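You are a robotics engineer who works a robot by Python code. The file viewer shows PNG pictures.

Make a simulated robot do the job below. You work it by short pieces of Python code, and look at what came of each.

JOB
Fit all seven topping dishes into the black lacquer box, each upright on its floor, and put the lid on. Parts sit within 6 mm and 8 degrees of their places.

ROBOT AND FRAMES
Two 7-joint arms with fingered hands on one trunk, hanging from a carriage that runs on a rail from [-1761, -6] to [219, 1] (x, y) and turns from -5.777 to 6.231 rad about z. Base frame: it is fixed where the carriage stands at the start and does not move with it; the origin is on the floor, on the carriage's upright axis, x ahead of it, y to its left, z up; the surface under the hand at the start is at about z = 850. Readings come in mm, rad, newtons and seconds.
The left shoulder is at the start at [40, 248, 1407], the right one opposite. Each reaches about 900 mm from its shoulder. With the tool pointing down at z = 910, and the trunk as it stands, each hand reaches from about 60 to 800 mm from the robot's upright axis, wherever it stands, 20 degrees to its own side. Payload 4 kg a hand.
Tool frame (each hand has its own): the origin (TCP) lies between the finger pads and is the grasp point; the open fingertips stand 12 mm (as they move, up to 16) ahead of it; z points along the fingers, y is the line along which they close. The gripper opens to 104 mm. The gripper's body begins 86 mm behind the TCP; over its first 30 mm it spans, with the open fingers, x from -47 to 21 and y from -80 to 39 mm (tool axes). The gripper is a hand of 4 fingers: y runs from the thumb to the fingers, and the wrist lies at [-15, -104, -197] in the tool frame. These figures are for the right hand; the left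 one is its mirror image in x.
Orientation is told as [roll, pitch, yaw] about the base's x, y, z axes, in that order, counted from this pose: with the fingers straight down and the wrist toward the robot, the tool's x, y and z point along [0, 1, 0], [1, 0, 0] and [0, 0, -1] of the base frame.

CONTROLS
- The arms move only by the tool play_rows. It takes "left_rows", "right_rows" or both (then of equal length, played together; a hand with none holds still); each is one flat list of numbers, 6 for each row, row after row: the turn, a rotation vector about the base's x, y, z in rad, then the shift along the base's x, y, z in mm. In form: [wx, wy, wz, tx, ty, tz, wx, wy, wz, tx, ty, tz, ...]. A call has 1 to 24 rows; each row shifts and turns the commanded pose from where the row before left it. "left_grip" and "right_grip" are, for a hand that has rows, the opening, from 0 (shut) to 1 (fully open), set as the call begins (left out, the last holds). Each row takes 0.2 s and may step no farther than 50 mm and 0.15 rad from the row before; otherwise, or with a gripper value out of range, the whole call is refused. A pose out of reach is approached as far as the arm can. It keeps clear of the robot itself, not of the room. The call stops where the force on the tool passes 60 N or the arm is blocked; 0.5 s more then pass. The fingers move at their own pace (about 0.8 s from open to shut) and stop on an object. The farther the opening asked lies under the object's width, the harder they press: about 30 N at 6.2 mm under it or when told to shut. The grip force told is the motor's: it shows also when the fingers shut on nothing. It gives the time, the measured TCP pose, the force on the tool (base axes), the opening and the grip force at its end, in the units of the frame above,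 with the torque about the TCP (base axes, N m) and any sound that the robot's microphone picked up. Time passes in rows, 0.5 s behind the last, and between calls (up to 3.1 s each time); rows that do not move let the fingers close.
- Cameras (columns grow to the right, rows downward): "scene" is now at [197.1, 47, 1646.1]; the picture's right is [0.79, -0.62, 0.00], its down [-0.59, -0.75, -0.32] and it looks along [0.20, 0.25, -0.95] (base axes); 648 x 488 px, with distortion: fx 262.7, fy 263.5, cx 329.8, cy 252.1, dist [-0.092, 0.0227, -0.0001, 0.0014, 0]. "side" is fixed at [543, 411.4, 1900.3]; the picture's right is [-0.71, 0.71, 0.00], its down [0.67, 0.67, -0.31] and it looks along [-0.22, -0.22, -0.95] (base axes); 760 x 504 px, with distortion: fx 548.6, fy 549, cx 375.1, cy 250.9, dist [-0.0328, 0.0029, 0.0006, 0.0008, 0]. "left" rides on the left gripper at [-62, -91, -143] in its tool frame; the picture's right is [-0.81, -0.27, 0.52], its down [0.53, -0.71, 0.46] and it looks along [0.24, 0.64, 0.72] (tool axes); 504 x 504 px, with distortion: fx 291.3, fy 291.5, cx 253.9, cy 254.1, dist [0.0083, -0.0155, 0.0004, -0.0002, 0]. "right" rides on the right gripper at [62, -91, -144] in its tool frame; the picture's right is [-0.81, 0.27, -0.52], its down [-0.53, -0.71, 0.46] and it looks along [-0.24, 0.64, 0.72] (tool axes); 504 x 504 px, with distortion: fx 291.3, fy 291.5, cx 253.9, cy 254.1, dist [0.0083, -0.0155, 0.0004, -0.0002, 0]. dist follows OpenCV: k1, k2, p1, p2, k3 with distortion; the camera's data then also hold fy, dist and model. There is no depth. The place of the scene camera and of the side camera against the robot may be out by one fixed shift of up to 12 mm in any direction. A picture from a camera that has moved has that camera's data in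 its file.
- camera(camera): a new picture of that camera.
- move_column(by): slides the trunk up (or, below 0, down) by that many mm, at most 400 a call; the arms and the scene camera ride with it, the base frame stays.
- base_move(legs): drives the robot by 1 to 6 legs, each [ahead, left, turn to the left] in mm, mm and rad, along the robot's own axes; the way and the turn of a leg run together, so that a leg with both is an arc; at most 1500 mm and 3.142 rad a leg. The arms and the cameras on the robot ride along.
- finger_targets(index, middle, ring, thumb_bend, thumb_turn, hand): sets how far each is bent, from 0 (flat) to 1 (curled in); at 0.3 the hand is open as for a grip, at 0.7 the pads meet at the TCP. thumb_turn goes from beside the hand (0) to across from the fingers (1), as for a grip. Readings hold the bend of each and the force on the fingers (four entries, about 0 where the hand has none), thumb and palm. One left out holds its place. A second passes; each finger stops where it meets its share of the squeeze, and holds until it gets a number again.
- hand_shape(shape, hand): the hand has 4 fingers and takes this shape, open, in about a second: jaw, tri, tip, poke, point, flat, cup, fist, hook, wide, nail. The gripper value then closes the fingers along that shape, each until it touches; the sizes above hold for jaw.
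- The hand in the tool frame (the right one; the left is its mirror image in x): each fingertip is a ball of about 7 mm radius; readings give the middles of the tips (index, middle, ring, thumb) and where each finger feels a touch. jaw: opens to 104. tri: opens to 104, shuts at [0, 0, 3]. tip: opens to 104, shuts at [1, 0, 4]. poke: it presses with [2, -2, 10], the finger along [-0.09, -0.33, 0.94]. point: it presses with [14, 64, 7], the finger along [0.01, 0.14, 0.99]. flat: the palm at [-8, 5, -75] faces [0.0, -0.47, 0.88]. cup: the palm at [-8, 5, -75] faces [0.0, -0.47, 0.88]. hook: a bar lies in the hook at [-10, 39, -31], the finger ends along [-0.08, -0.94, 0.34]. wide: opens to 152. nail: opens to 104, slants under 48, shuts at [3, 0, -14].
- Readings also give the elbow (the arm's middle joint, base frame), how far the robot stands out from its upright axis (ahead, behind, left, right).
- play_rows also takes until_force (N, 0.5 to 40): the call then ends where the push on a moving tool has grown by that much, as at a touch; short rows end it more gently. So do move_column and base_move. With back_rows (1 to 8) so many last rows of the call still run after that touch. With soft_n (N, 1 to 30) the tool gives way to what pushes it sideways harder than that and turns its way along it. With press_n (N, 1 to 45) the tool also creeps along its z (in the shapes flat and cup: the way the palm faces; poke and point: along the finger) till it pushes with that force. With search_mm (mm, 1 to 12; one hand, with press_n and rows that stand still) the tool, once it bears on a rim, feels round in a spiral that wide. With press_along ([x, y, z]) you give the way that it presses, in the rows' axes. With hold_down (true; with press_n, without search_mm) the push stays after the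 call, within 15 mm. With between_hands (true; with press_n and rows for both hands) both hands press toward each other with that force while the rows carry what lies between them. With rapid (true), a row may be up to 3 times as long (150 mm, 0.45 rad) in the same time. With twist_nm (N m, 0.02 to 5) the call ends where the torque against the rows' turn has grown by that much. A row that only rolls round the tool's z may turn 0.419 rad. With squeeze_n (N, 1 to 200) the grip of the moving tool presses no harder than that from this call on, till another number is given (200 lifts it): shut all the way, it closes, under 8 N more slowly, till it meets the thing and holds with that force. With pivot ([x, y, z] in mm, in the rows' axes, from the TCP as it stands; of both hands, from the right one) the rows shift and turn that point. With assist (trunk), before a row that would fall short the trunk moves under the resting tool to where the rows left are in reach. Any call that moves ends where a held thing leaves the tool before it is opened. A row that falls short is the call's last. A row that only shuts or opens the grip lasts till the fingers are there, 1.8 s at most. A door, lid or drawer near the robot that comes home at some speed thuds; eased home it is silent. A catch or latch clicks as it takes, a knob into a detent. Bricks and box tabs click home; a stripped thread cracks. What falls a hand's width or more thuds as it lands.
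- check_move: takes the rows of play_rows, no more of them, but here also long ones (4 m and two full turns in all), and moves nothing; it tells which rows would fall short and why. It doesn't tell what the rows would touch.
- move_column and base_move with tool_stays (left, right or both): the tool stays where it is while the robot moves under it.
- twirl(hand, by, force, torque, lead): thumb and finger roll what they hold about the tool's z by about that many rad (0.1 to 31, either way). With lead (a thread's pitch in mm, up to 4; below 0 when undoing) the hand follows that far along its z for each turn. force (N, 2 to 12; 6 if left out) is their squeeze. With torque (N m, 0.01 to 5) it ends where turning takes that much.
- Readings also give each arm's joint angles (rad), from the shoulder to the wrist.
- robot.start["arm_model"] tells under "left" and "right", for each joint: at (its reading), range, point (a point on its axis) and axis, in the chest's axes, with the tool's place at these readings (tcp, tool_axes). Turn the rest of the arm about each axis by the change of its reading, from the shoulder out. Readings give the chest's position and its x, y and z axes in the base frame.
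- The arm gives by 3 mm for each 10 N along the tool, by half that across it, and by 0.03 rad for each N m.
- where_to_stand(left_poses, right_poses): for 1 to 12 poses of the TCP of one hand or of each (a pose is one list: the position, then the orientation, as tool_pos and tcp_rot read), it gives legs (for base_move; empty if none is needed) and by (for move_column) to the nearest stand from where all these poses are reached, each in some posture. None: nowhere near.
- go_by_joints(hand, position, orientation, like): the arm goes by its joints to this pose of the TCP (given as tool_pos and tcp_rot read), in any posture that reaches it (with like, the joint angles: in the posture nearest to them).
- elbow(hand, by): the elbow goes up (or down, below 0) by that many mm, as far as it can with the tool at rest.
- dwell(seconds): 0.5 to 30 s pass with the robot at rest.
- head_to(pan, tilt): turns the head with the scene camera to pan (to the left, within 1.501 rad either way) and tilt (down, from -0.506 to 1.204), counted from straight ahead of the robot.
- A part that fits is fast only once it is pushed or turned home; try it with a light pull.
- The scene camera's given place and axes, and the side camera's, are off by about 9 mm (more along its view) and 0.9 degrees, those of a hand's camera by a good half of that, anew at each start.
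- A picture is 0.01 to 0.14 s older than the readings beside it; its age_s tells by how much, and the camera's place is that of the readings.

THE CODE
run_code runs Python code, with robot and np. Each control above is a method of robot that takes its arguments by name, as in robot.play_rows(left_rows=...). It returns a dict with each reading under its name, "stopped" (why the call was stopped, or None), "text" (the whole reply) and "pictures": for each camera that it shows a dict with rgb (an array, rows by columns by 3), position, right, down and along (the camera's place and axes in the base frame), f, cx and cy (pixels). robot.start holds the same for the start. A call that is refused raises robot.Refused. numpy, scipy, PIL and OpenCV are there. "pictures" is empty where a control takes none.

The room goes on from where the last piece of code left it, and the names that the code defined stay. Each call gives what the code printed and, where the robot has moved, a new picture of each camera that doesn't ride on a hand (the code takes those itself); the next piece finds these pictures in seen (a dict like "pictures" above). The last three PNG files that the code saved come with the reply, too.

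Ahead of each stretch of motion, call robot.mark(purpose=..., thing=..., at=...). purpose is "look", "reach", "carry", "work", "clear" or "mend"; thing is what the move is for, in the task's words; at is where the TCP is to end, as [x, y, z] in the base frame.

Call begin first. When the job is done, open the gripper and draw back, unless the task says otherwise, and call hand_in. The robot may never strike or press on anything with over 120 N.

Request:
begin()

```text
The code runs in /workdir/runs/start0.
time_s: 0.0
left_tool_pos: [338.6, 480.0, 1144.8]
left_tcp_rot: [0.0, -0.001, -0.001]
left_ft_force: [0.3, -0.4, 0.2]
left_wrist_torque: [0.01, 0.04, 0.01]
left_gripper_width: 103.6
left_finger_force: 0.0
left_shape: jaw
left_bend: [0.3, 0.3, 0.3, 0.3, 0.97]
left_finger forces: [0.1, 0.0, 0.0, 0.0, 0.1, 0.1]
left_fingertips: [[-5.8, 57.4, 2.6], [11.2, 58.3, 3.9], [28.8, 59.5, -0.2], [0.1, -59.1, 1.8]]
left_joint angles: [-0.651, 0.663, 0.88, 2.344, 1.045, -1.372, -0.003]
left_elbow: [-89.3, 467.6, 1203.0]
right_tool_pos: [458.5, 43.3, 1119.8]
right_tcp_rot: [0.0, 0.001, -0.001]
right_ft_force: [-0.5, -0.4, -0.2]
right_wrist_torque: [-0.01, 0.01, -0.03]
right_gripper_width: 103.4
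right_finger_force: 0.1
right_shape: jaw
right_bend: [0.3, 0.3, 0.3, 0.3, 0.97]
right_finger forces: [0.0, 0.1, 0.0, 0.0, 0.0, 0.1]
right_fingertips: [[6.1, 58.2, 3.9], [-11.1, 58.9, 4.2], [-27.8, 58.8, 0.2], [-0.1, -58.9, 2.2]]
right_joint angles: [0.447, -0.009, -0.846, 1.963, -0.159, -1.833, 0.794]
right_elbow: [194.7, -221.5, 1123.4]
trunk travel left (down, up): [-529.0, 234.0]
robot x, y, heading: [0.7, -5.7, 0.006]
stands out: [534.0, 164.0, 558.0, 317.0]
chest position: [0.6, 0.5, 1407.0]
chest axes: [[1.0, 0.0, 0.0], [0.0, 1.0, 0.0], [0.0, 0.0, 1.0]]
head pan, tilt: [0.902, 1.25]
at 0 s; pictures: scene, side
```

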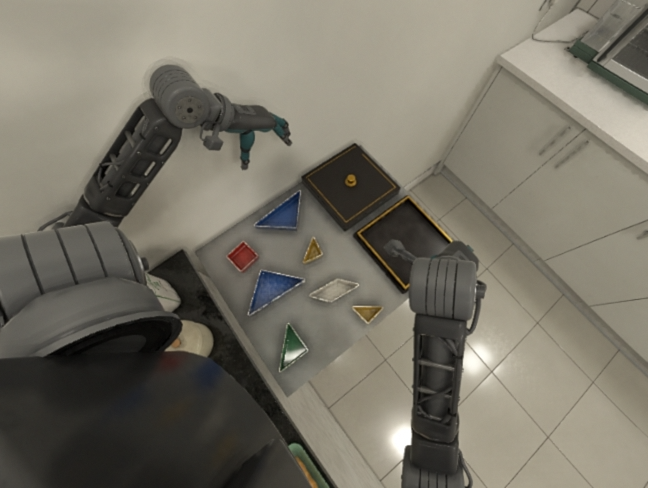

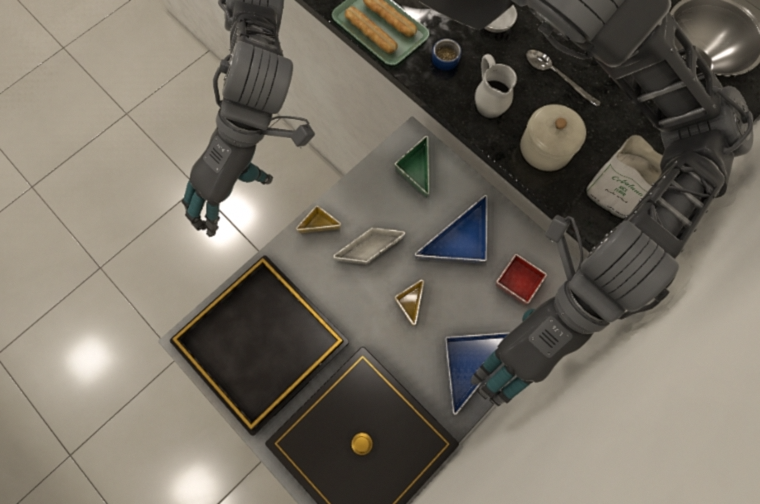

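```python
import cv2, os, json
from PIL import Image
print(os.getcwd())
print(robot.start.keys())
P={}
for c in ['scene','side','left','right']:
    r=robot.camera(camera=c)
    p=r['pictures'][c]
    P[c]=p
    print(c,{k:v for k,v in p.items() if k!='rgb'})
def save(img,name,s=2,box=None):
    if box: img=img[box[1]:box[3],box[0]:box[2]]
    Image.fromarray(cv2.resize(np.ascontiguousarray(img),None,fx=s,fy=s,interpolation=cv2.INTER_CUBIC)).save(name)
save(P['side']['rgb'],'side.png',3,(140,100,600,504))
save(P['left']['rgb'],'left.png',2)
save(P['right']['rgb'],'right.png',2)
print(robot.start['arm_model'])
```

```text
/workdir/runs/start0
dict_keys(['stopped', 'text', 'time_s', 'left_tool_pos', 'left_tcp_rot', 'left_ft_force', 'left_wrist_torque', 'left_gripper_width', 'left_finger_force', 'left_shape', 'left_bend', 'left_finger forces', 'left_fingertips', 'left_joint angles', 'left_elbow', 'right_tool_pos', 'right_tcp_rot', 'right_ft_force', 'right_wrist_torque', 'right_gripper_width', 'right_finger_force', 'right_shape', 'right_bend', 'right_finger forces', 'right_fingertips', 'right_joint angles', 'right_elbow', 'trunk travel left (down, up)', 'robot x, y, heading', 'stands out', 'chest position', 'chest axes', 'head pan, tilt', 'pictures', 'arm_model'])
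scene {'position': array([ 197.1,   47. , 1646.1]), 'right': array([ 0.7852, -0.6193,  0.    ]), 'down': array([-0.5877, -0.7452, -0.315 ]), 'along': array([ 0.1951,  0.2473, -0.9491]), 'f': 262.7, 'cx': 329.8, 'cy': 252.1, 'fy': 263.5, 'dist': array([-0.092 ,  0.0227, -0.0001,  0.0014,  0.    ]), 'model': 'radial', 'age_s': 0.042}
side {'position': array([ 543. ,  411.4, 1900.3]), 'right': array([-0.7075,  0.7067,  0.    ]), 'down': array([ 0.6718,  0.6725, -0.3107]), 'along': array([-0.2196, -0.2198, -0.9505]), 'f': 548.6, 'cx': 375.1, 'cy': 250.9, 'fy': 549.0, 'dist': array([-0.0328,  0.0029,  0.0006,  0.0008,  0.    ]), 'model': 'radial', 'age_s': 0.049}
left {'position': array([ 246.5,  417. , 1288.9]), 'right': array([-0.2755, -0.8101, -0.5175]), 'down': array([-0.7134,  0.5332, -0.4548]), 'along': array([ 0.6444,  0.2438, -0.7248]), 'f': 291.3, 'cx': 253.9, 'cy': 254.1, 'fy': 291.5, 'dist': array([ 0.0083, -0.0155,  0.0004, -0.0002,  0.    ]), 'model': 'radial', 'age_s': 0.047}
right {'position': array([ 366.8,  104.9, 1264.4]), 'right': array([ 0.2758, -0.8103,  0.517 ]), 'down': array([-0.7131, -0.5331, -0.4552]), 'along': array([ 0.6444, -0.2431, -0.725 ]), 'f': 291.3, 'cx': 253.9, 'cy': 254.1, 'fy': 291.5, 'dist': array([ 0.0083, -0.0155,  0.0004, -0.0002,  0.    ]), 'model': 'radial', 'age_s': 0.034}
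{'left': {'at': [-0.65048, 0.6641, 0.88, 2.34468, 1.04563, -1.372, -0.00349], 'range': [[-1.15192, 2.96706], [-0.40143, 2.56563], [-2.56563, 2.56563], [0.03491, 2.51327], [-2.86234, 2.86234], [-2.00713, 2.00713], [-3.00197, 3.00197]], 'point': [[40.0, 176.5, 0.0], [40.0, 248.3, 0.0], [-6.4, 308.3, -61.0], [-90.3, 466.9, -203.6], [17.7, 493.9, -168.9], [233.3, 494.7, -65.5], [266.4, 494.7, -109.4]], 'axis': [[0.0, -1.0, 0.0], [0.7958, 0.0, -0.6055], [0.4769, -0.6163, 0.6267], [0.3756, -0.5017, -0.7792], [-0.9017, -0.0034, -0.4324], [0.0029, -1.0, 0.0018], [-0.602, -0.0003, 0.7985]], 'slides': [False, False, False, False, False, False, False], 'tcp': [337.7, 479.8, -262.7], 'tool_axes': [[-0.0002, 1.0, 0.0002], [1.0, 0.0002, 0.0002], [0.0002, 0.0002, -1.0]]}, 'right': {'at': [0.44715, -0.0082, -0.84579, 1.96297, -0.15935, -1.83329, 0.7936], 'range': [[-1.15192, 2.96706], [-0.40143, 2.56563], [-2.56563, 2.56563], [0.03491, 2.51327], [-2.86234, 2.86234], [-2.00713, 2.00713], [-3.00197, 3.00197]], 'point': [[40.0, -176.5, 0.0], [40.0, -248.3, 0.0], [82.1, -247.5, -87.8], [198.6, -222.6, -283.6], [261.2, -136.1, -236.6], [353.2, 28.5, -89.7], [386.3, 28.4, -133.6]], 'axis': [[0.0, -1.0, 0.0], [-0.9017, 0.0, -0.4323], [0.4323, 0.0081, -0.9017], [0.6773, -0.6631, 0.3187], [0.3849, 0.6885, 0.6146], [0.5692, -0.7013, 0.4291], [0.6017, -0.0003, -0.7987]], 'slides': [False, False, False, False, False, False, False], 'tcp': [457.6, 43.4, -287.0], 'tool_axes': [[0.0003, 1.0, -0.0002], [1.0, -0.0003, -0.0001], [-0.0001, -0.0002, -1.0]]}}
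at 0 s; pictures: side.png, left.png, right.png
```

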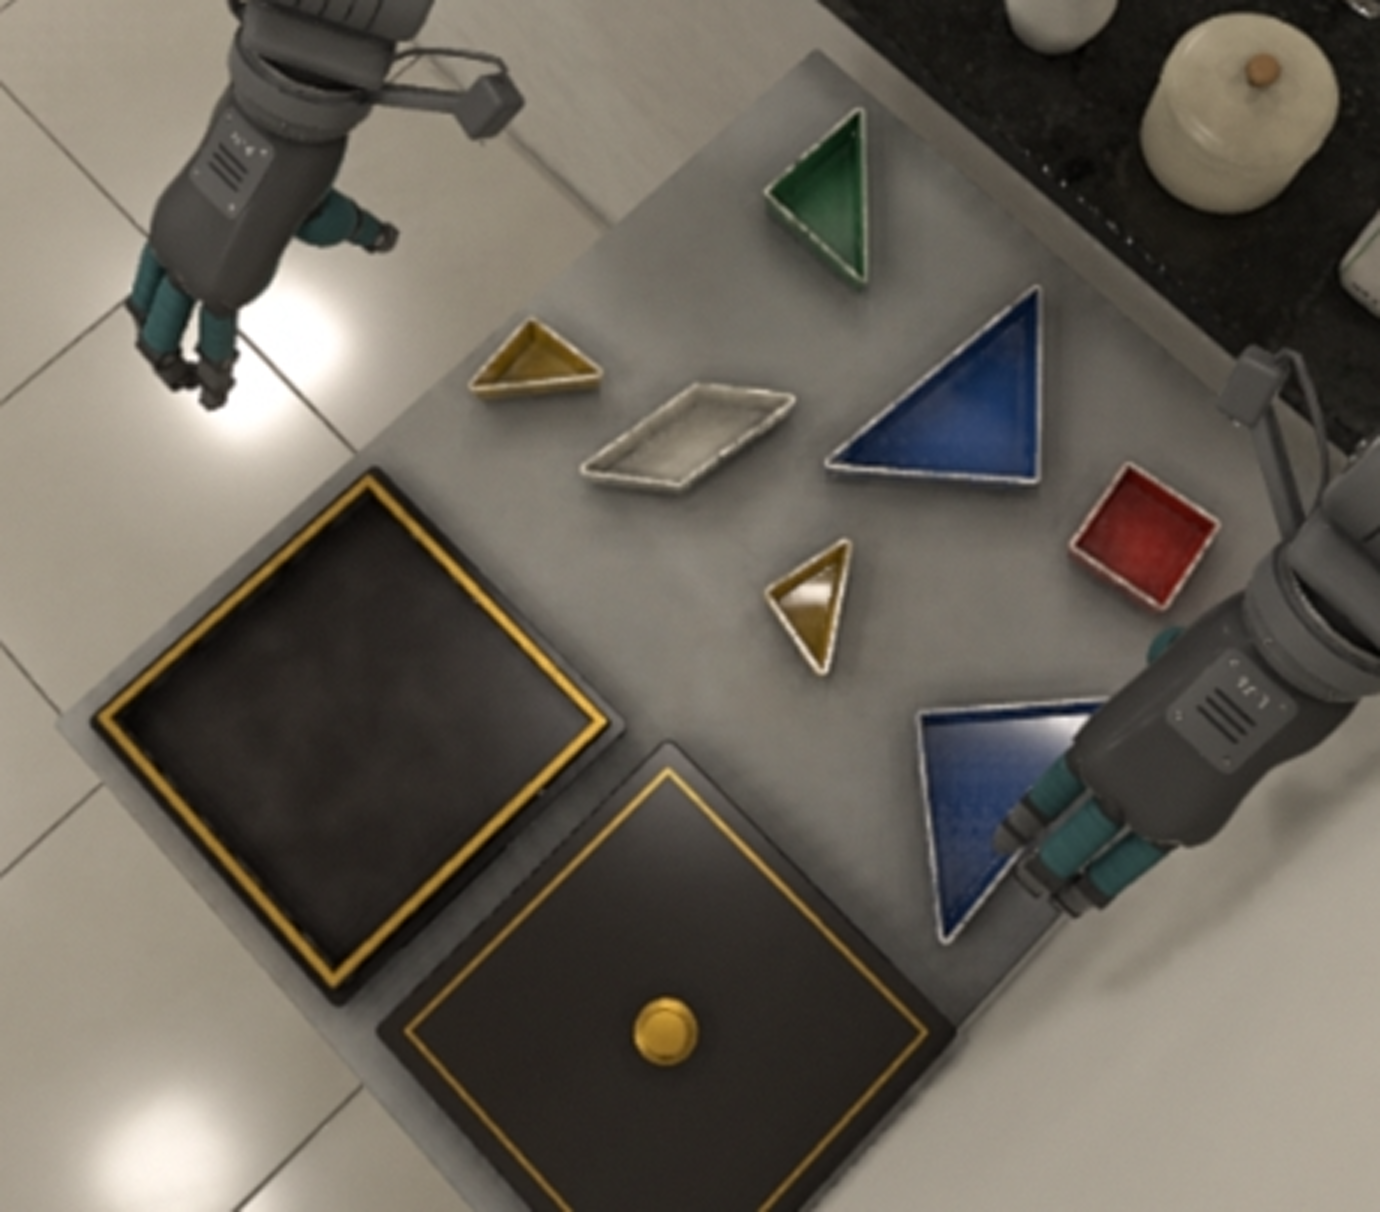

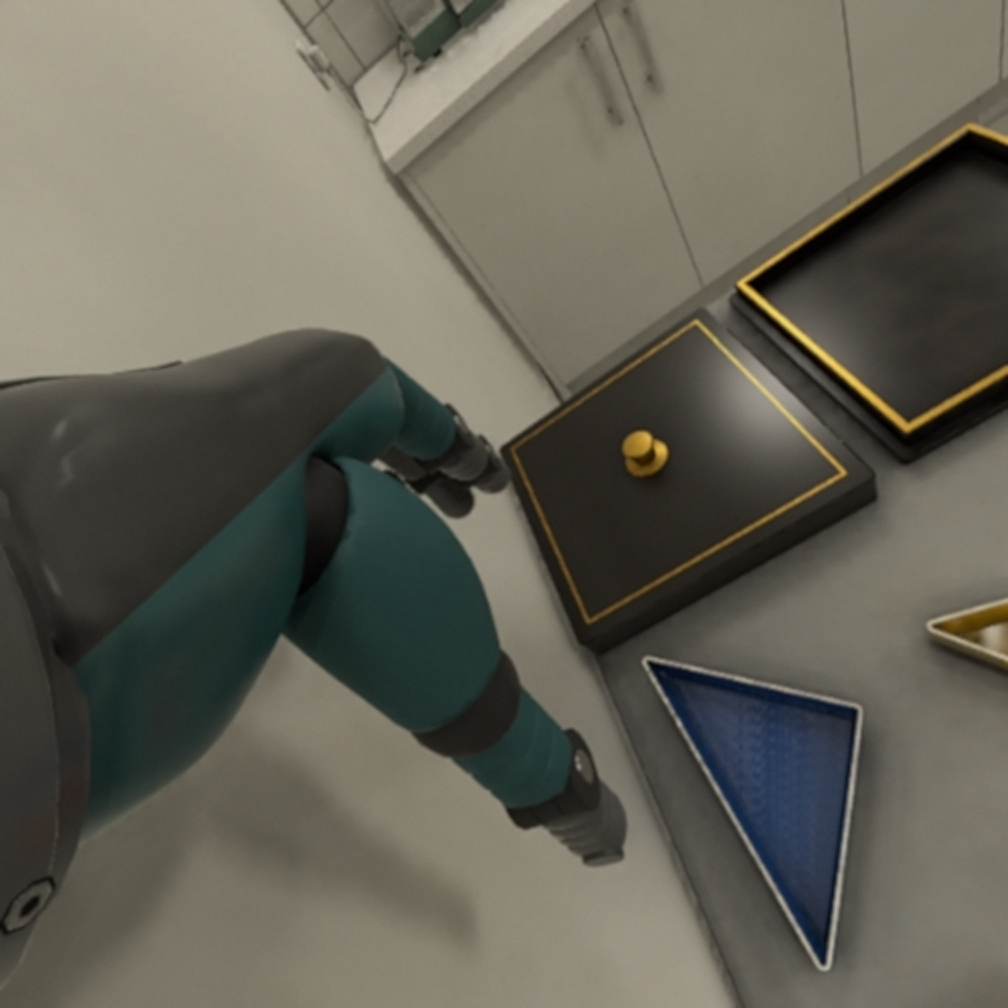

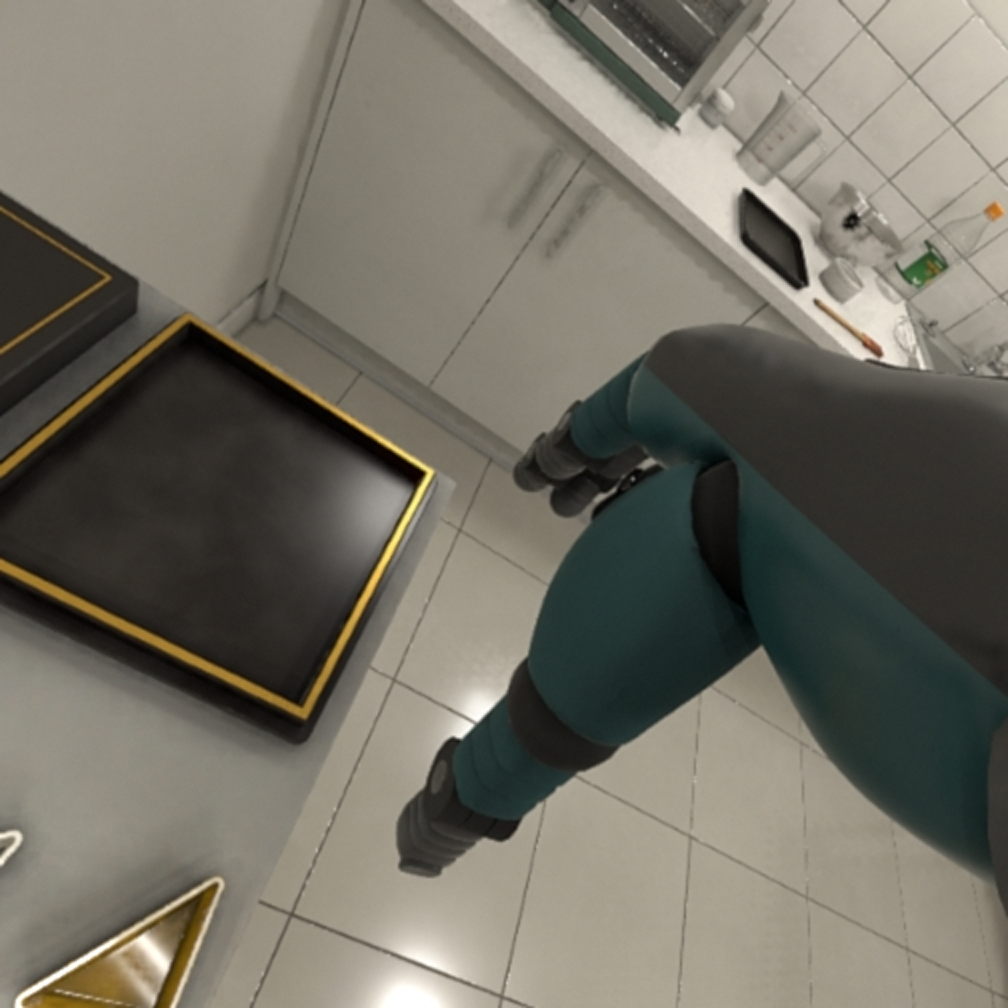

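```python
save(P['scene']['rgb'],'scene.png',5,(190,130,480,410))
def ray(p,u,v):
    K=np.array([[p['f'],0,p['cx']],[0,p['fy'],p['cy']],[0,0,1]])
    xy=cv2.undistortPointsIter(np.array([[[u,v]]],float),K,np.array(p['dist']),None,None,(3,50,1e-10))[0,0]
    d=xy[0]*np.array(p['right'])+xy[1]*np.array(p['down'])+np.array(p['along'])
    return d/np.linalg.norm(d)
def onz(p,u,v,z):
    d=ray(p,u,v); o=np.array(p['position']); return o+d*(z-o[2])/d[2]
def proj(p,X):
    X=np.atleast_2d(np.array(X,float))-p['position']
    c=np.stack([X@p['right'],X@p['down'],X@p['along']],1)
    x=c[:,0]/c[:,2];y=c[:,1]/c[:,2];k1,k2,p1,p2,k3=p['dist'];r2=x*x+y*y
    f=1+k1*r2+k2*r2**2+k3*r2**3
    return np.stack([p['f']*(x*f+2*p1*x*y+p2*(r2+2*x*x))+p['cx'],p['fy']*(y*f+p1*(r2+2*y*y)+2*p2*x*y)+p['cy']],1)
def rect(p,z,x0,x1,y0,y1,s=2):
    # top-down: image right = -y, image up = +x
    xs=np.arange(x1,x0,-1/s);ys=np.arange(y1,y0,-1/s)
    X,Y=np.meshgrid(xs,ys,indexing='ij')
    uv=proj(p,np.stack([X.ravel(),Y.ravel(),np.full(X.size,z)],1)).reshape(X.shape+(2,)).astype(np.float32)
    return cv2.remap(p['rgb'],uv[...,0],uv[...,1],cv2.INTER_CUBIC)
for c in ['scene','side']:
    Image.fromarray(rect(P[c],875,50,800,0,650,1.6)).save('r_'+c+'.png')
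```

```text
at 0 s; pictures: scene.png, r_scene.png, r_side.png
```

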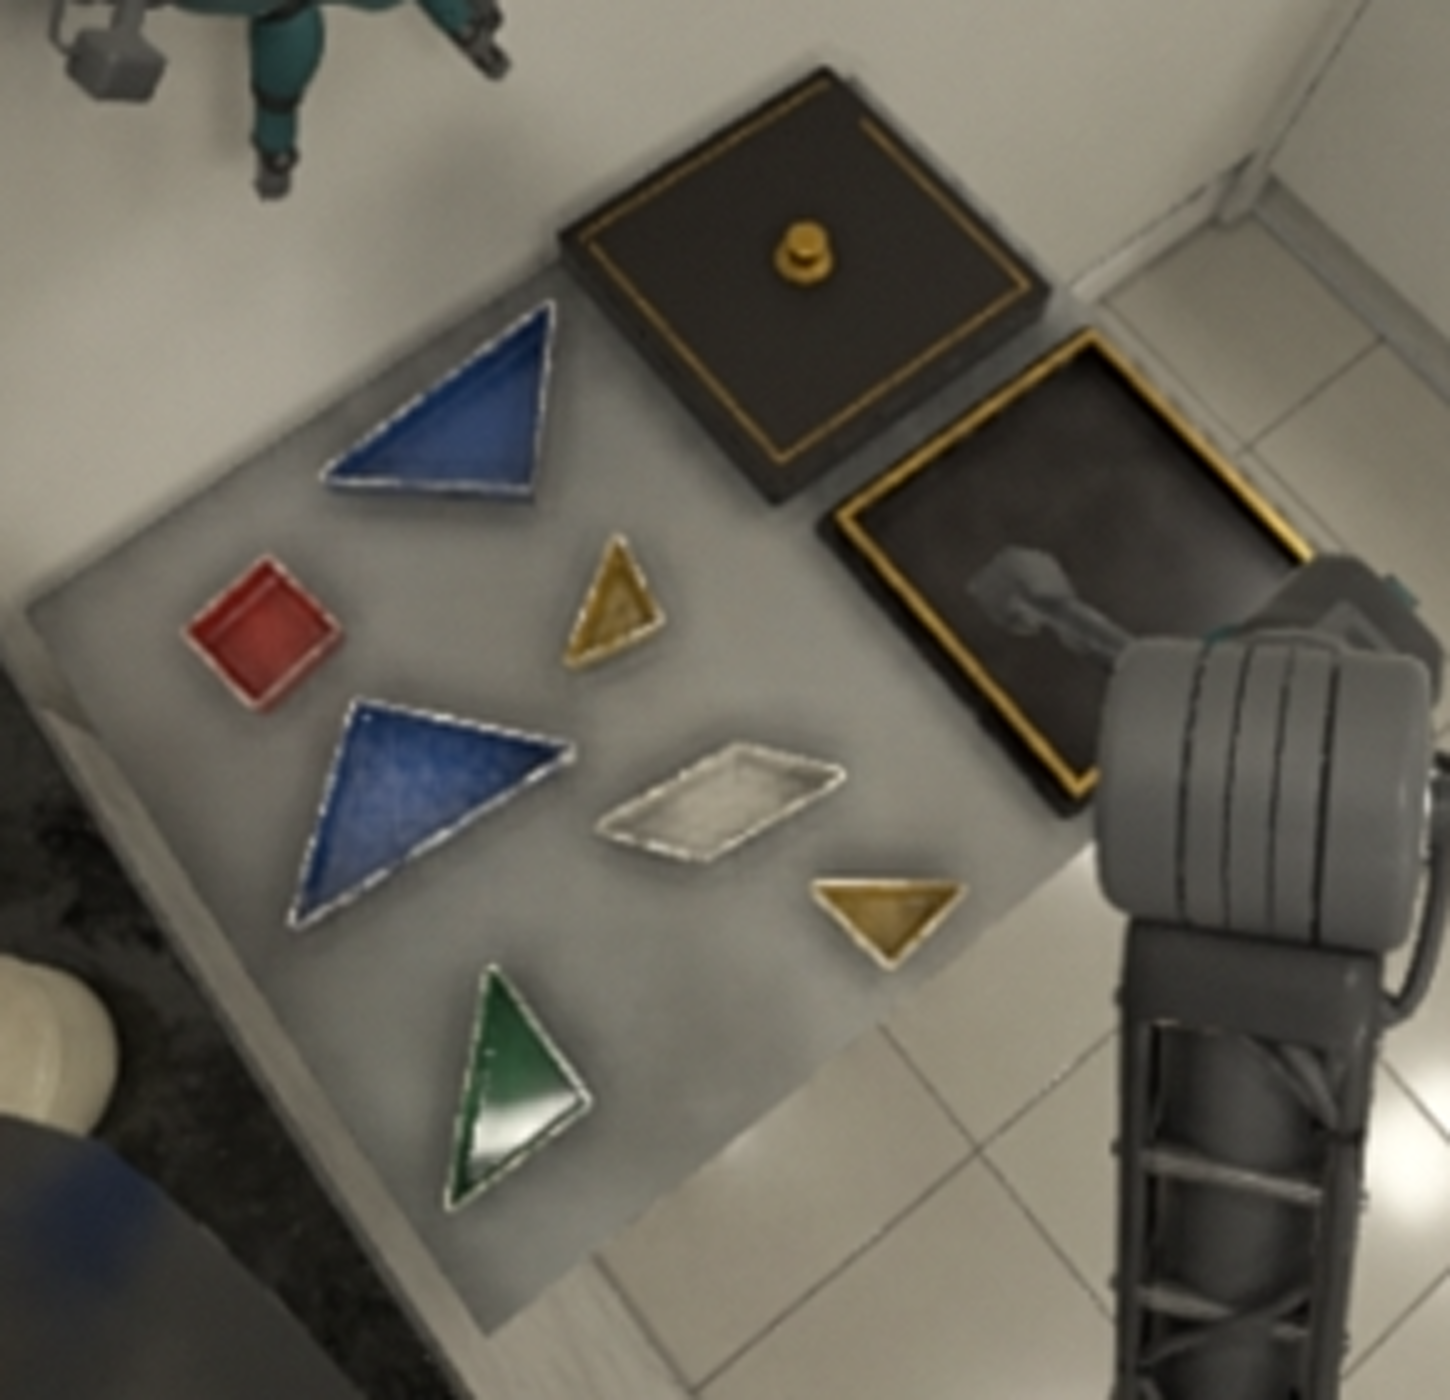

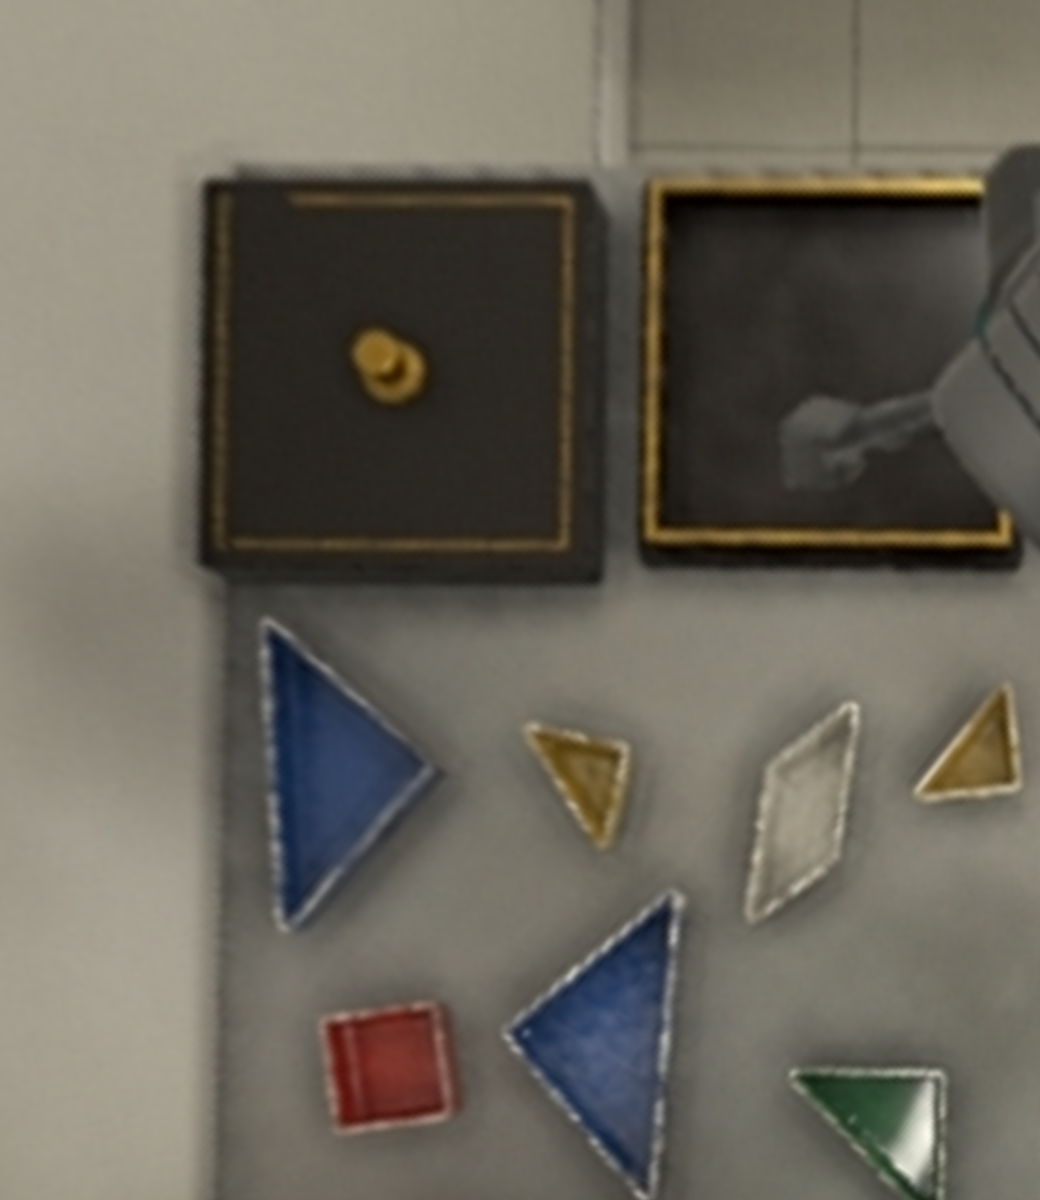

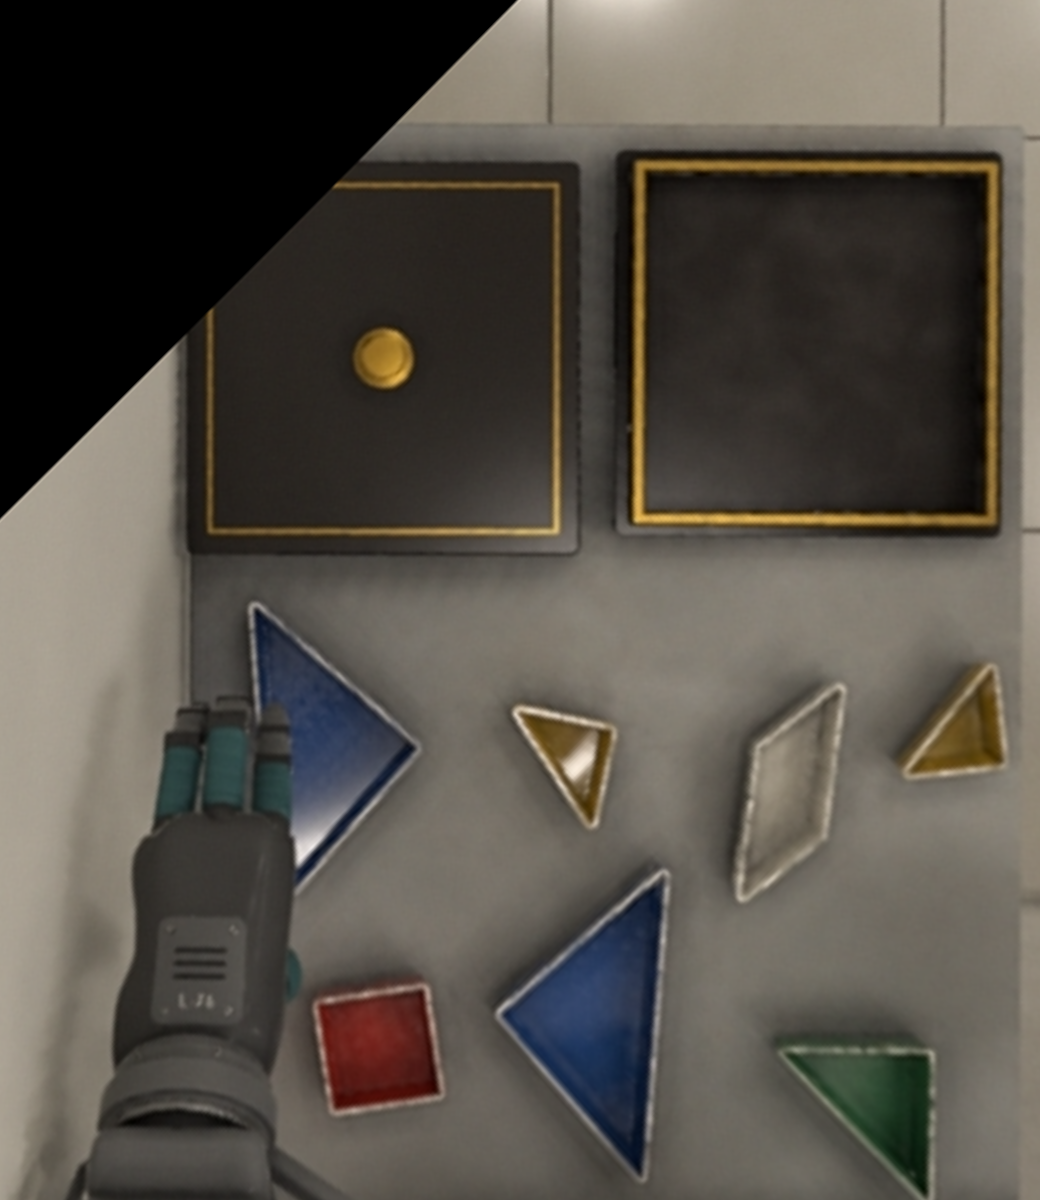

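```python
def gam(img,g=0.6): return (255*(img/255.)**g).astype(np.uint8)
save(gam(P['left']['rgb']),'a.png',5,(240,40,504,340))
save(gam(P['right']['rgb']),'b.png',5,(0,130,240,390))
save(gam(P['left']['rgb'],0.8),'c.png',6,(300,290,504,500))
```

```text
at 0 s; pictures: a.png, b.png, c.png
```

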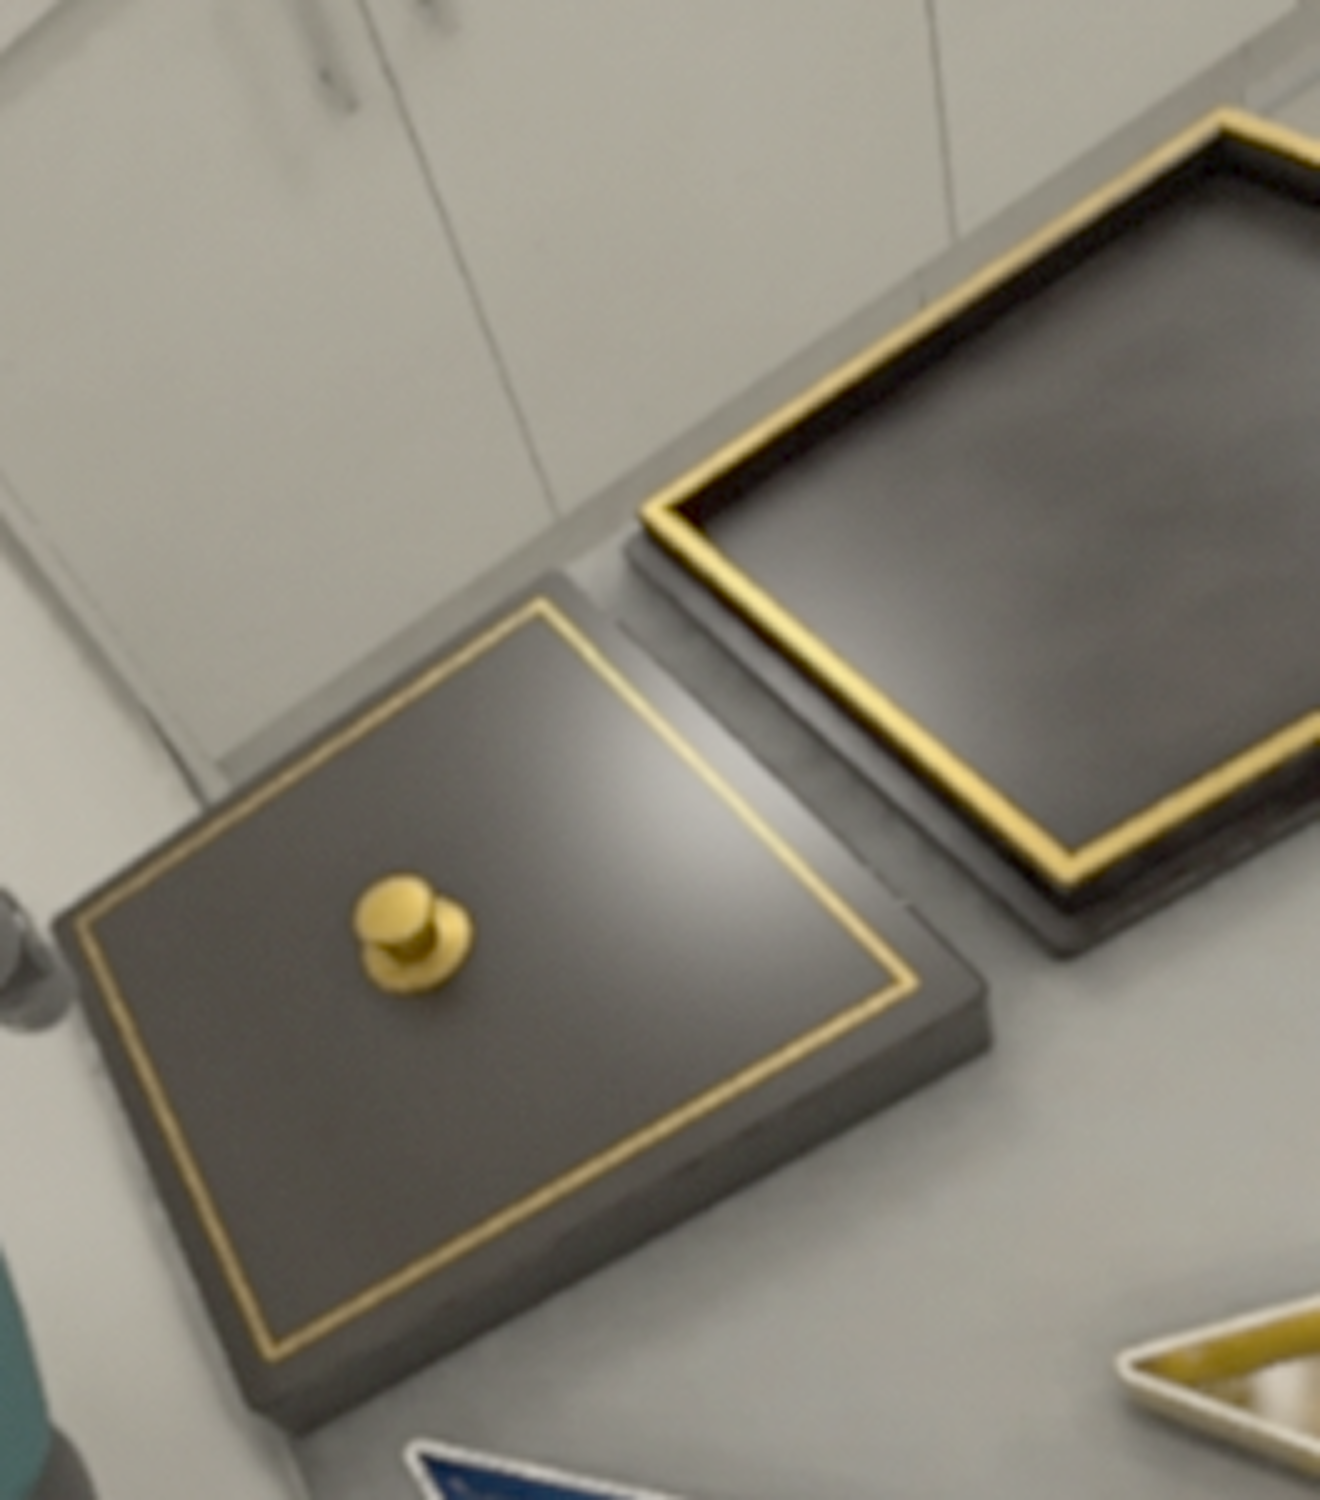

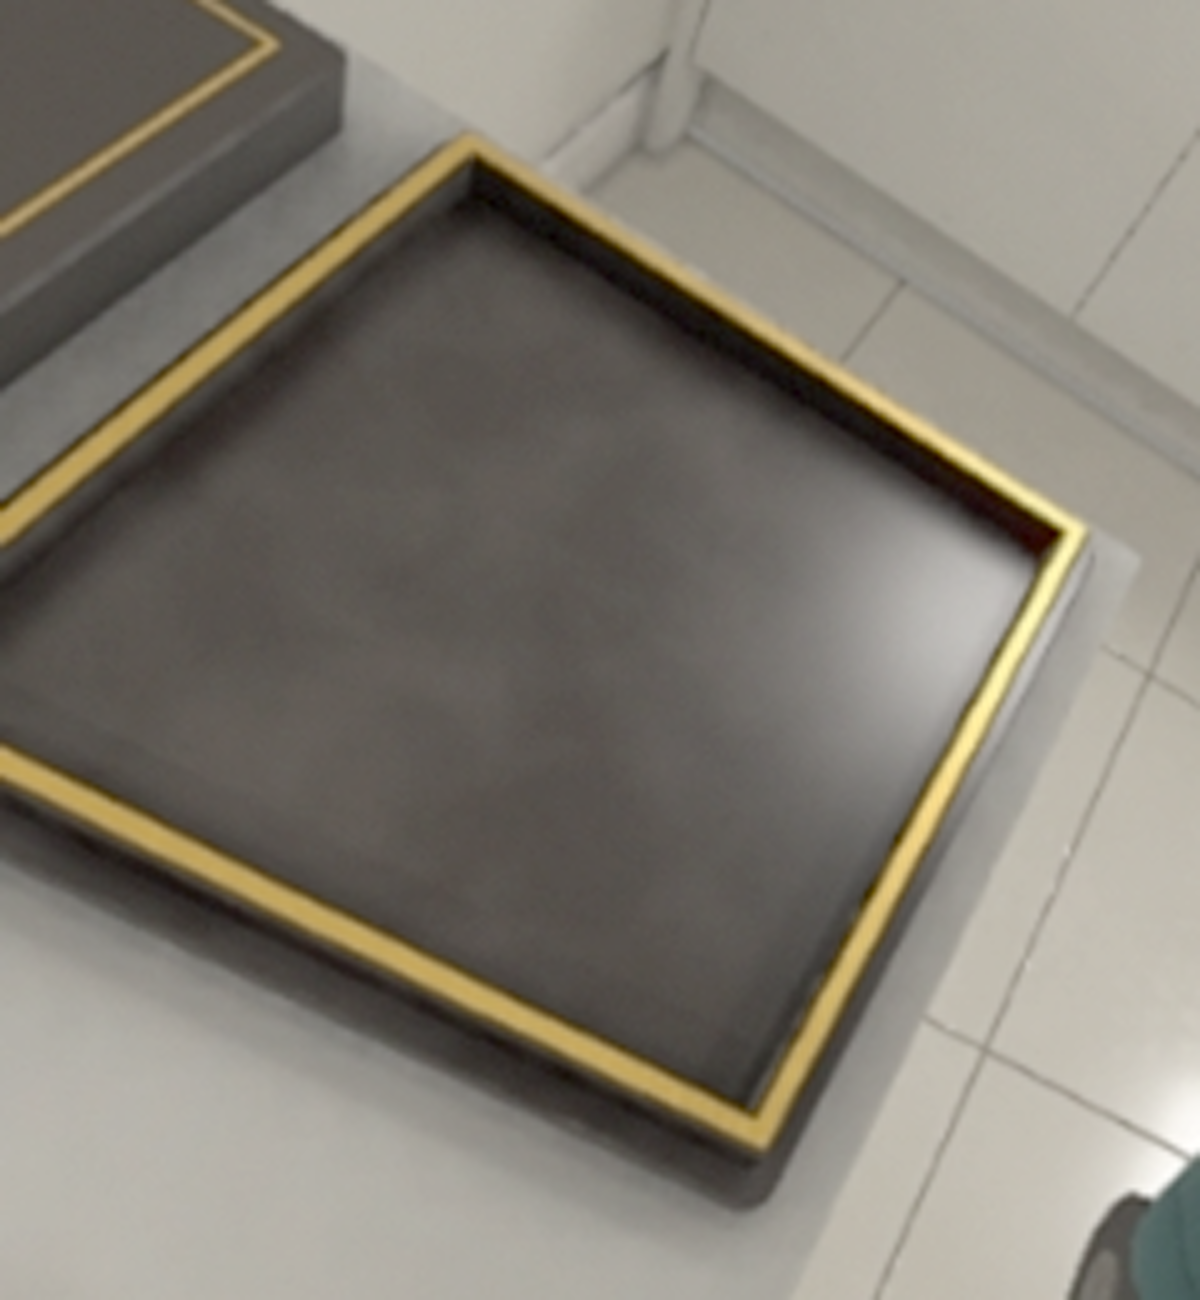

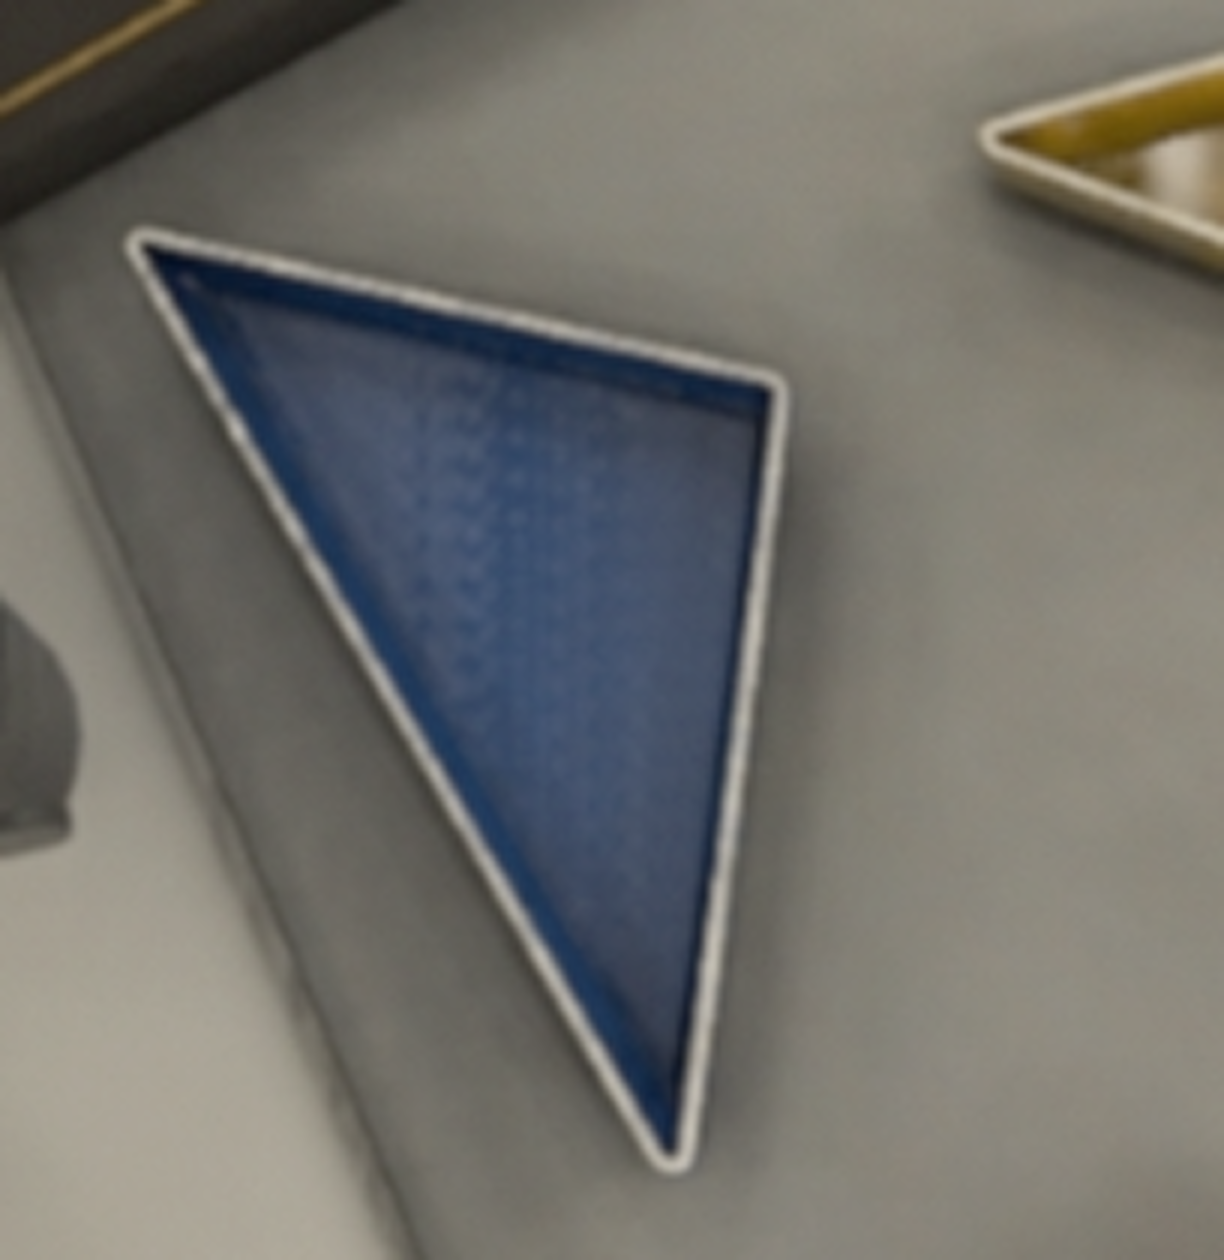

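```python
from scipy.optimize import least_squares
from scipy.spatial.transform import Rotation as Rot
np.set_printoptions(precision=2,suppress=True,linewidth=160)
def uv(U,V,s,o): return (o[0]+(U+.5)/s-.5,o[1]+(V+.5)/s-.5)
obs=[]
def add(cam,s,o,d):
    for n,l in d.items():
        for i,q in enumerate(l):
            if q: obs.append((cam,n,i,uv(q[0],q[1],s,o)))
# box/lid corners order: (+x,+y),(-x,+y),(-x,-y),(+x,-y)
add('side',3,(140,100),dict(LA=[(945,937),(920,714),None],LB=[(830,465),(1037,480),(1037,289)],M=[(861,112),(768,192),(864,279)],
 S1=[(823,671),(768,594),(848,542)],S2=[(473,385),(532,321),(599,374)],Q=[(1130,466),(1217,524),(1162,607),(1072,545)],
 PG=[(584,468),(682,484),(792,398),(696,386)],box=[(333,979),(599,720),(369,481),(106,719)],lid=[None,(923,1031),(668,772),(409,1031)]))
add('scene',5,(190,130),dict(LA=[(551,304),(530,491),(325,479)],LB=[(573,750),(357,703),(293,922)],M=[(450,1205),(590,1099),(492,968)],
 S1=[(619,539),(661,620),(569,663)],S2=[(962,886),(889,965),(815,886)],Q=[(262,707),(186,633),(268,560),(341,630)],
 PG=[(843,774),(738,746),(600,826),(703,858)],box=[(1089,340),(845,517),(1079,787),None],lid=[None,(585,240),(782,460),(1025,285)]))
add('left',5,(240,40),dict(box=[(655,512),(1069,868),None,(1223,119)],lid=[(80,923),(274,1354),(913,982),(541,603)]))
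add('left',6,(300,290),dict(LA=[(138,240),(778,382),(672,1162)],S1=[(990,137)]))
add('right',5,(0,130),dict(box=[(469,146),None,(762,1132),(1075,532)],lid=[None,None,None,(272,43)]))
add('right',2,(0,0),dict(S2=[(219,883),None,(22,1002)]))
def corr(p,c):
    A=np.stack([p['right'],p['down'],p['along']],1).astype(float)
    U,_,Vt=np.linalg.svd(A);A=U@Vt
    q=dict(p);q['position']=np.array(p['position'])+A@c[:3]
    B=A@Rot.from_rotvec(c[3:]/1000).as_matrix()
    q['right'],q['down'],q['along']=B.T
    return q
cams=['scene','side','left','right']
keys=sorted({(n,i) for _,n,i,_ in obs})
x0=[]
for k in keys:
    x0+=list(np.mean([onz(P[c],*q,875)[:2] for c,n,i,q in obs if (n,i)==k],0))
x0=np.array(x0+[875,875,880]+[0]*24)
nk=len(keys)*2
def res(x):
    C={c:corr(P[c],x[nk+3+6*j:nk+9+6*j]) for j,c in enumerate(cams)}
    r=[]
    for c,n,i,q in obs:
        k=keys.index((n,i));z=x[nk+{'box':1,'lid':2}.get(n,0)]
        r+=list((proj(C[c],[x[2*k],x[2*k+1],z])[0]-q)/0.4)
    for j,c in enumerate(cams):
        s=[8,8,10,9,9,9] if j<2 else [2.5,2.5,3.5,5,5,5]
        r+=list(x[nk+3+6*j:nk+9+6*j]/s)
    return np.array(r)
S=least_squares(res,x0);x=S.x
print(np.sqrt(np.mean(S.fun**2)),x[nk:nk+3]);print(x[nk+3:].reshape(4,6))
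cov=np.linalg.inv(S.jac.T@S.jac);print(np.sqrt(np.diag(cov))[[0,1,nk,nk+1,nk+2]])
V={}
for j,k in enumerate(keys): V.setdefault(k[0],[]).append(x[2*j:2*j+2])
for n in V:
    V[n]=np.array(V[n]);print(n,V[n].round(1).tolist(),np.linalg.norm(V[n]-np.roll(V[n],-1,0),axis=1))
CC={c:x[nk+3+6*j:nk+9+6*j] for j,c in enumerate(cams)}
```

```text
0.6458593441017325 [883.78 882.79 888.36]
[[ -2.56 -11.2   11.69  13.22  -3.92 -12.63]
 [  7.62   4.17   6.6    0.3    1.67  -7.87]
 [ -1.97  -0.19  -1.15   3.16  -2.56  -2.97]
 [  2.11   2.41   1.79  -6.48   4.82   2.22]]
[2.71 2.96 4.85 4.81 4.75]
LA [[415.0, 498.7], [328.9, 396.9], [227.7, 484.5]] [133.31 133.85 187.81]
LB [[252.6, 246.6], [165.2, 347.4], [65.6, 259.2]] [133.37 133.11 187.43]
M [[52.7, 83.3], [143.6, 81.9], [142.6, 172.0]] [ 90.99  90.13 126.34]
PG [[367.7, 137.6], [330.0, 189.1], [237.8, 198.3], [275.7, 148.2]] [63.82 92.63 62.86 92.61]
Q [[116.1, 382.6], [104.7, 448.2], [171.0, 458.6], [181.8, 391.9]] [66.67 67.05 67.49 66.37]
S1 [[352.1, 337.1], [341.6, 278.7], [281.4, 290.6]] [59.34 61.34 84.62]
S2 [[380.4, 45.4], [321.2, 38.4], [315.8, 97.2]] [59.56 59.04 82.79]
box [[686.9, 263.5], [472.4, 262.4], [472.5, 46.9], [688.3, 48.2]] [214.5  215.49 215.84 215.36]
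lid [[673.1, 528.0], [462.1, 524.8], [463.6, 314.3], [674.6, 316.3]] [211.08 210.59 210.96 211.77]
at 0 s; pictures: none, as the robot has not moved
```

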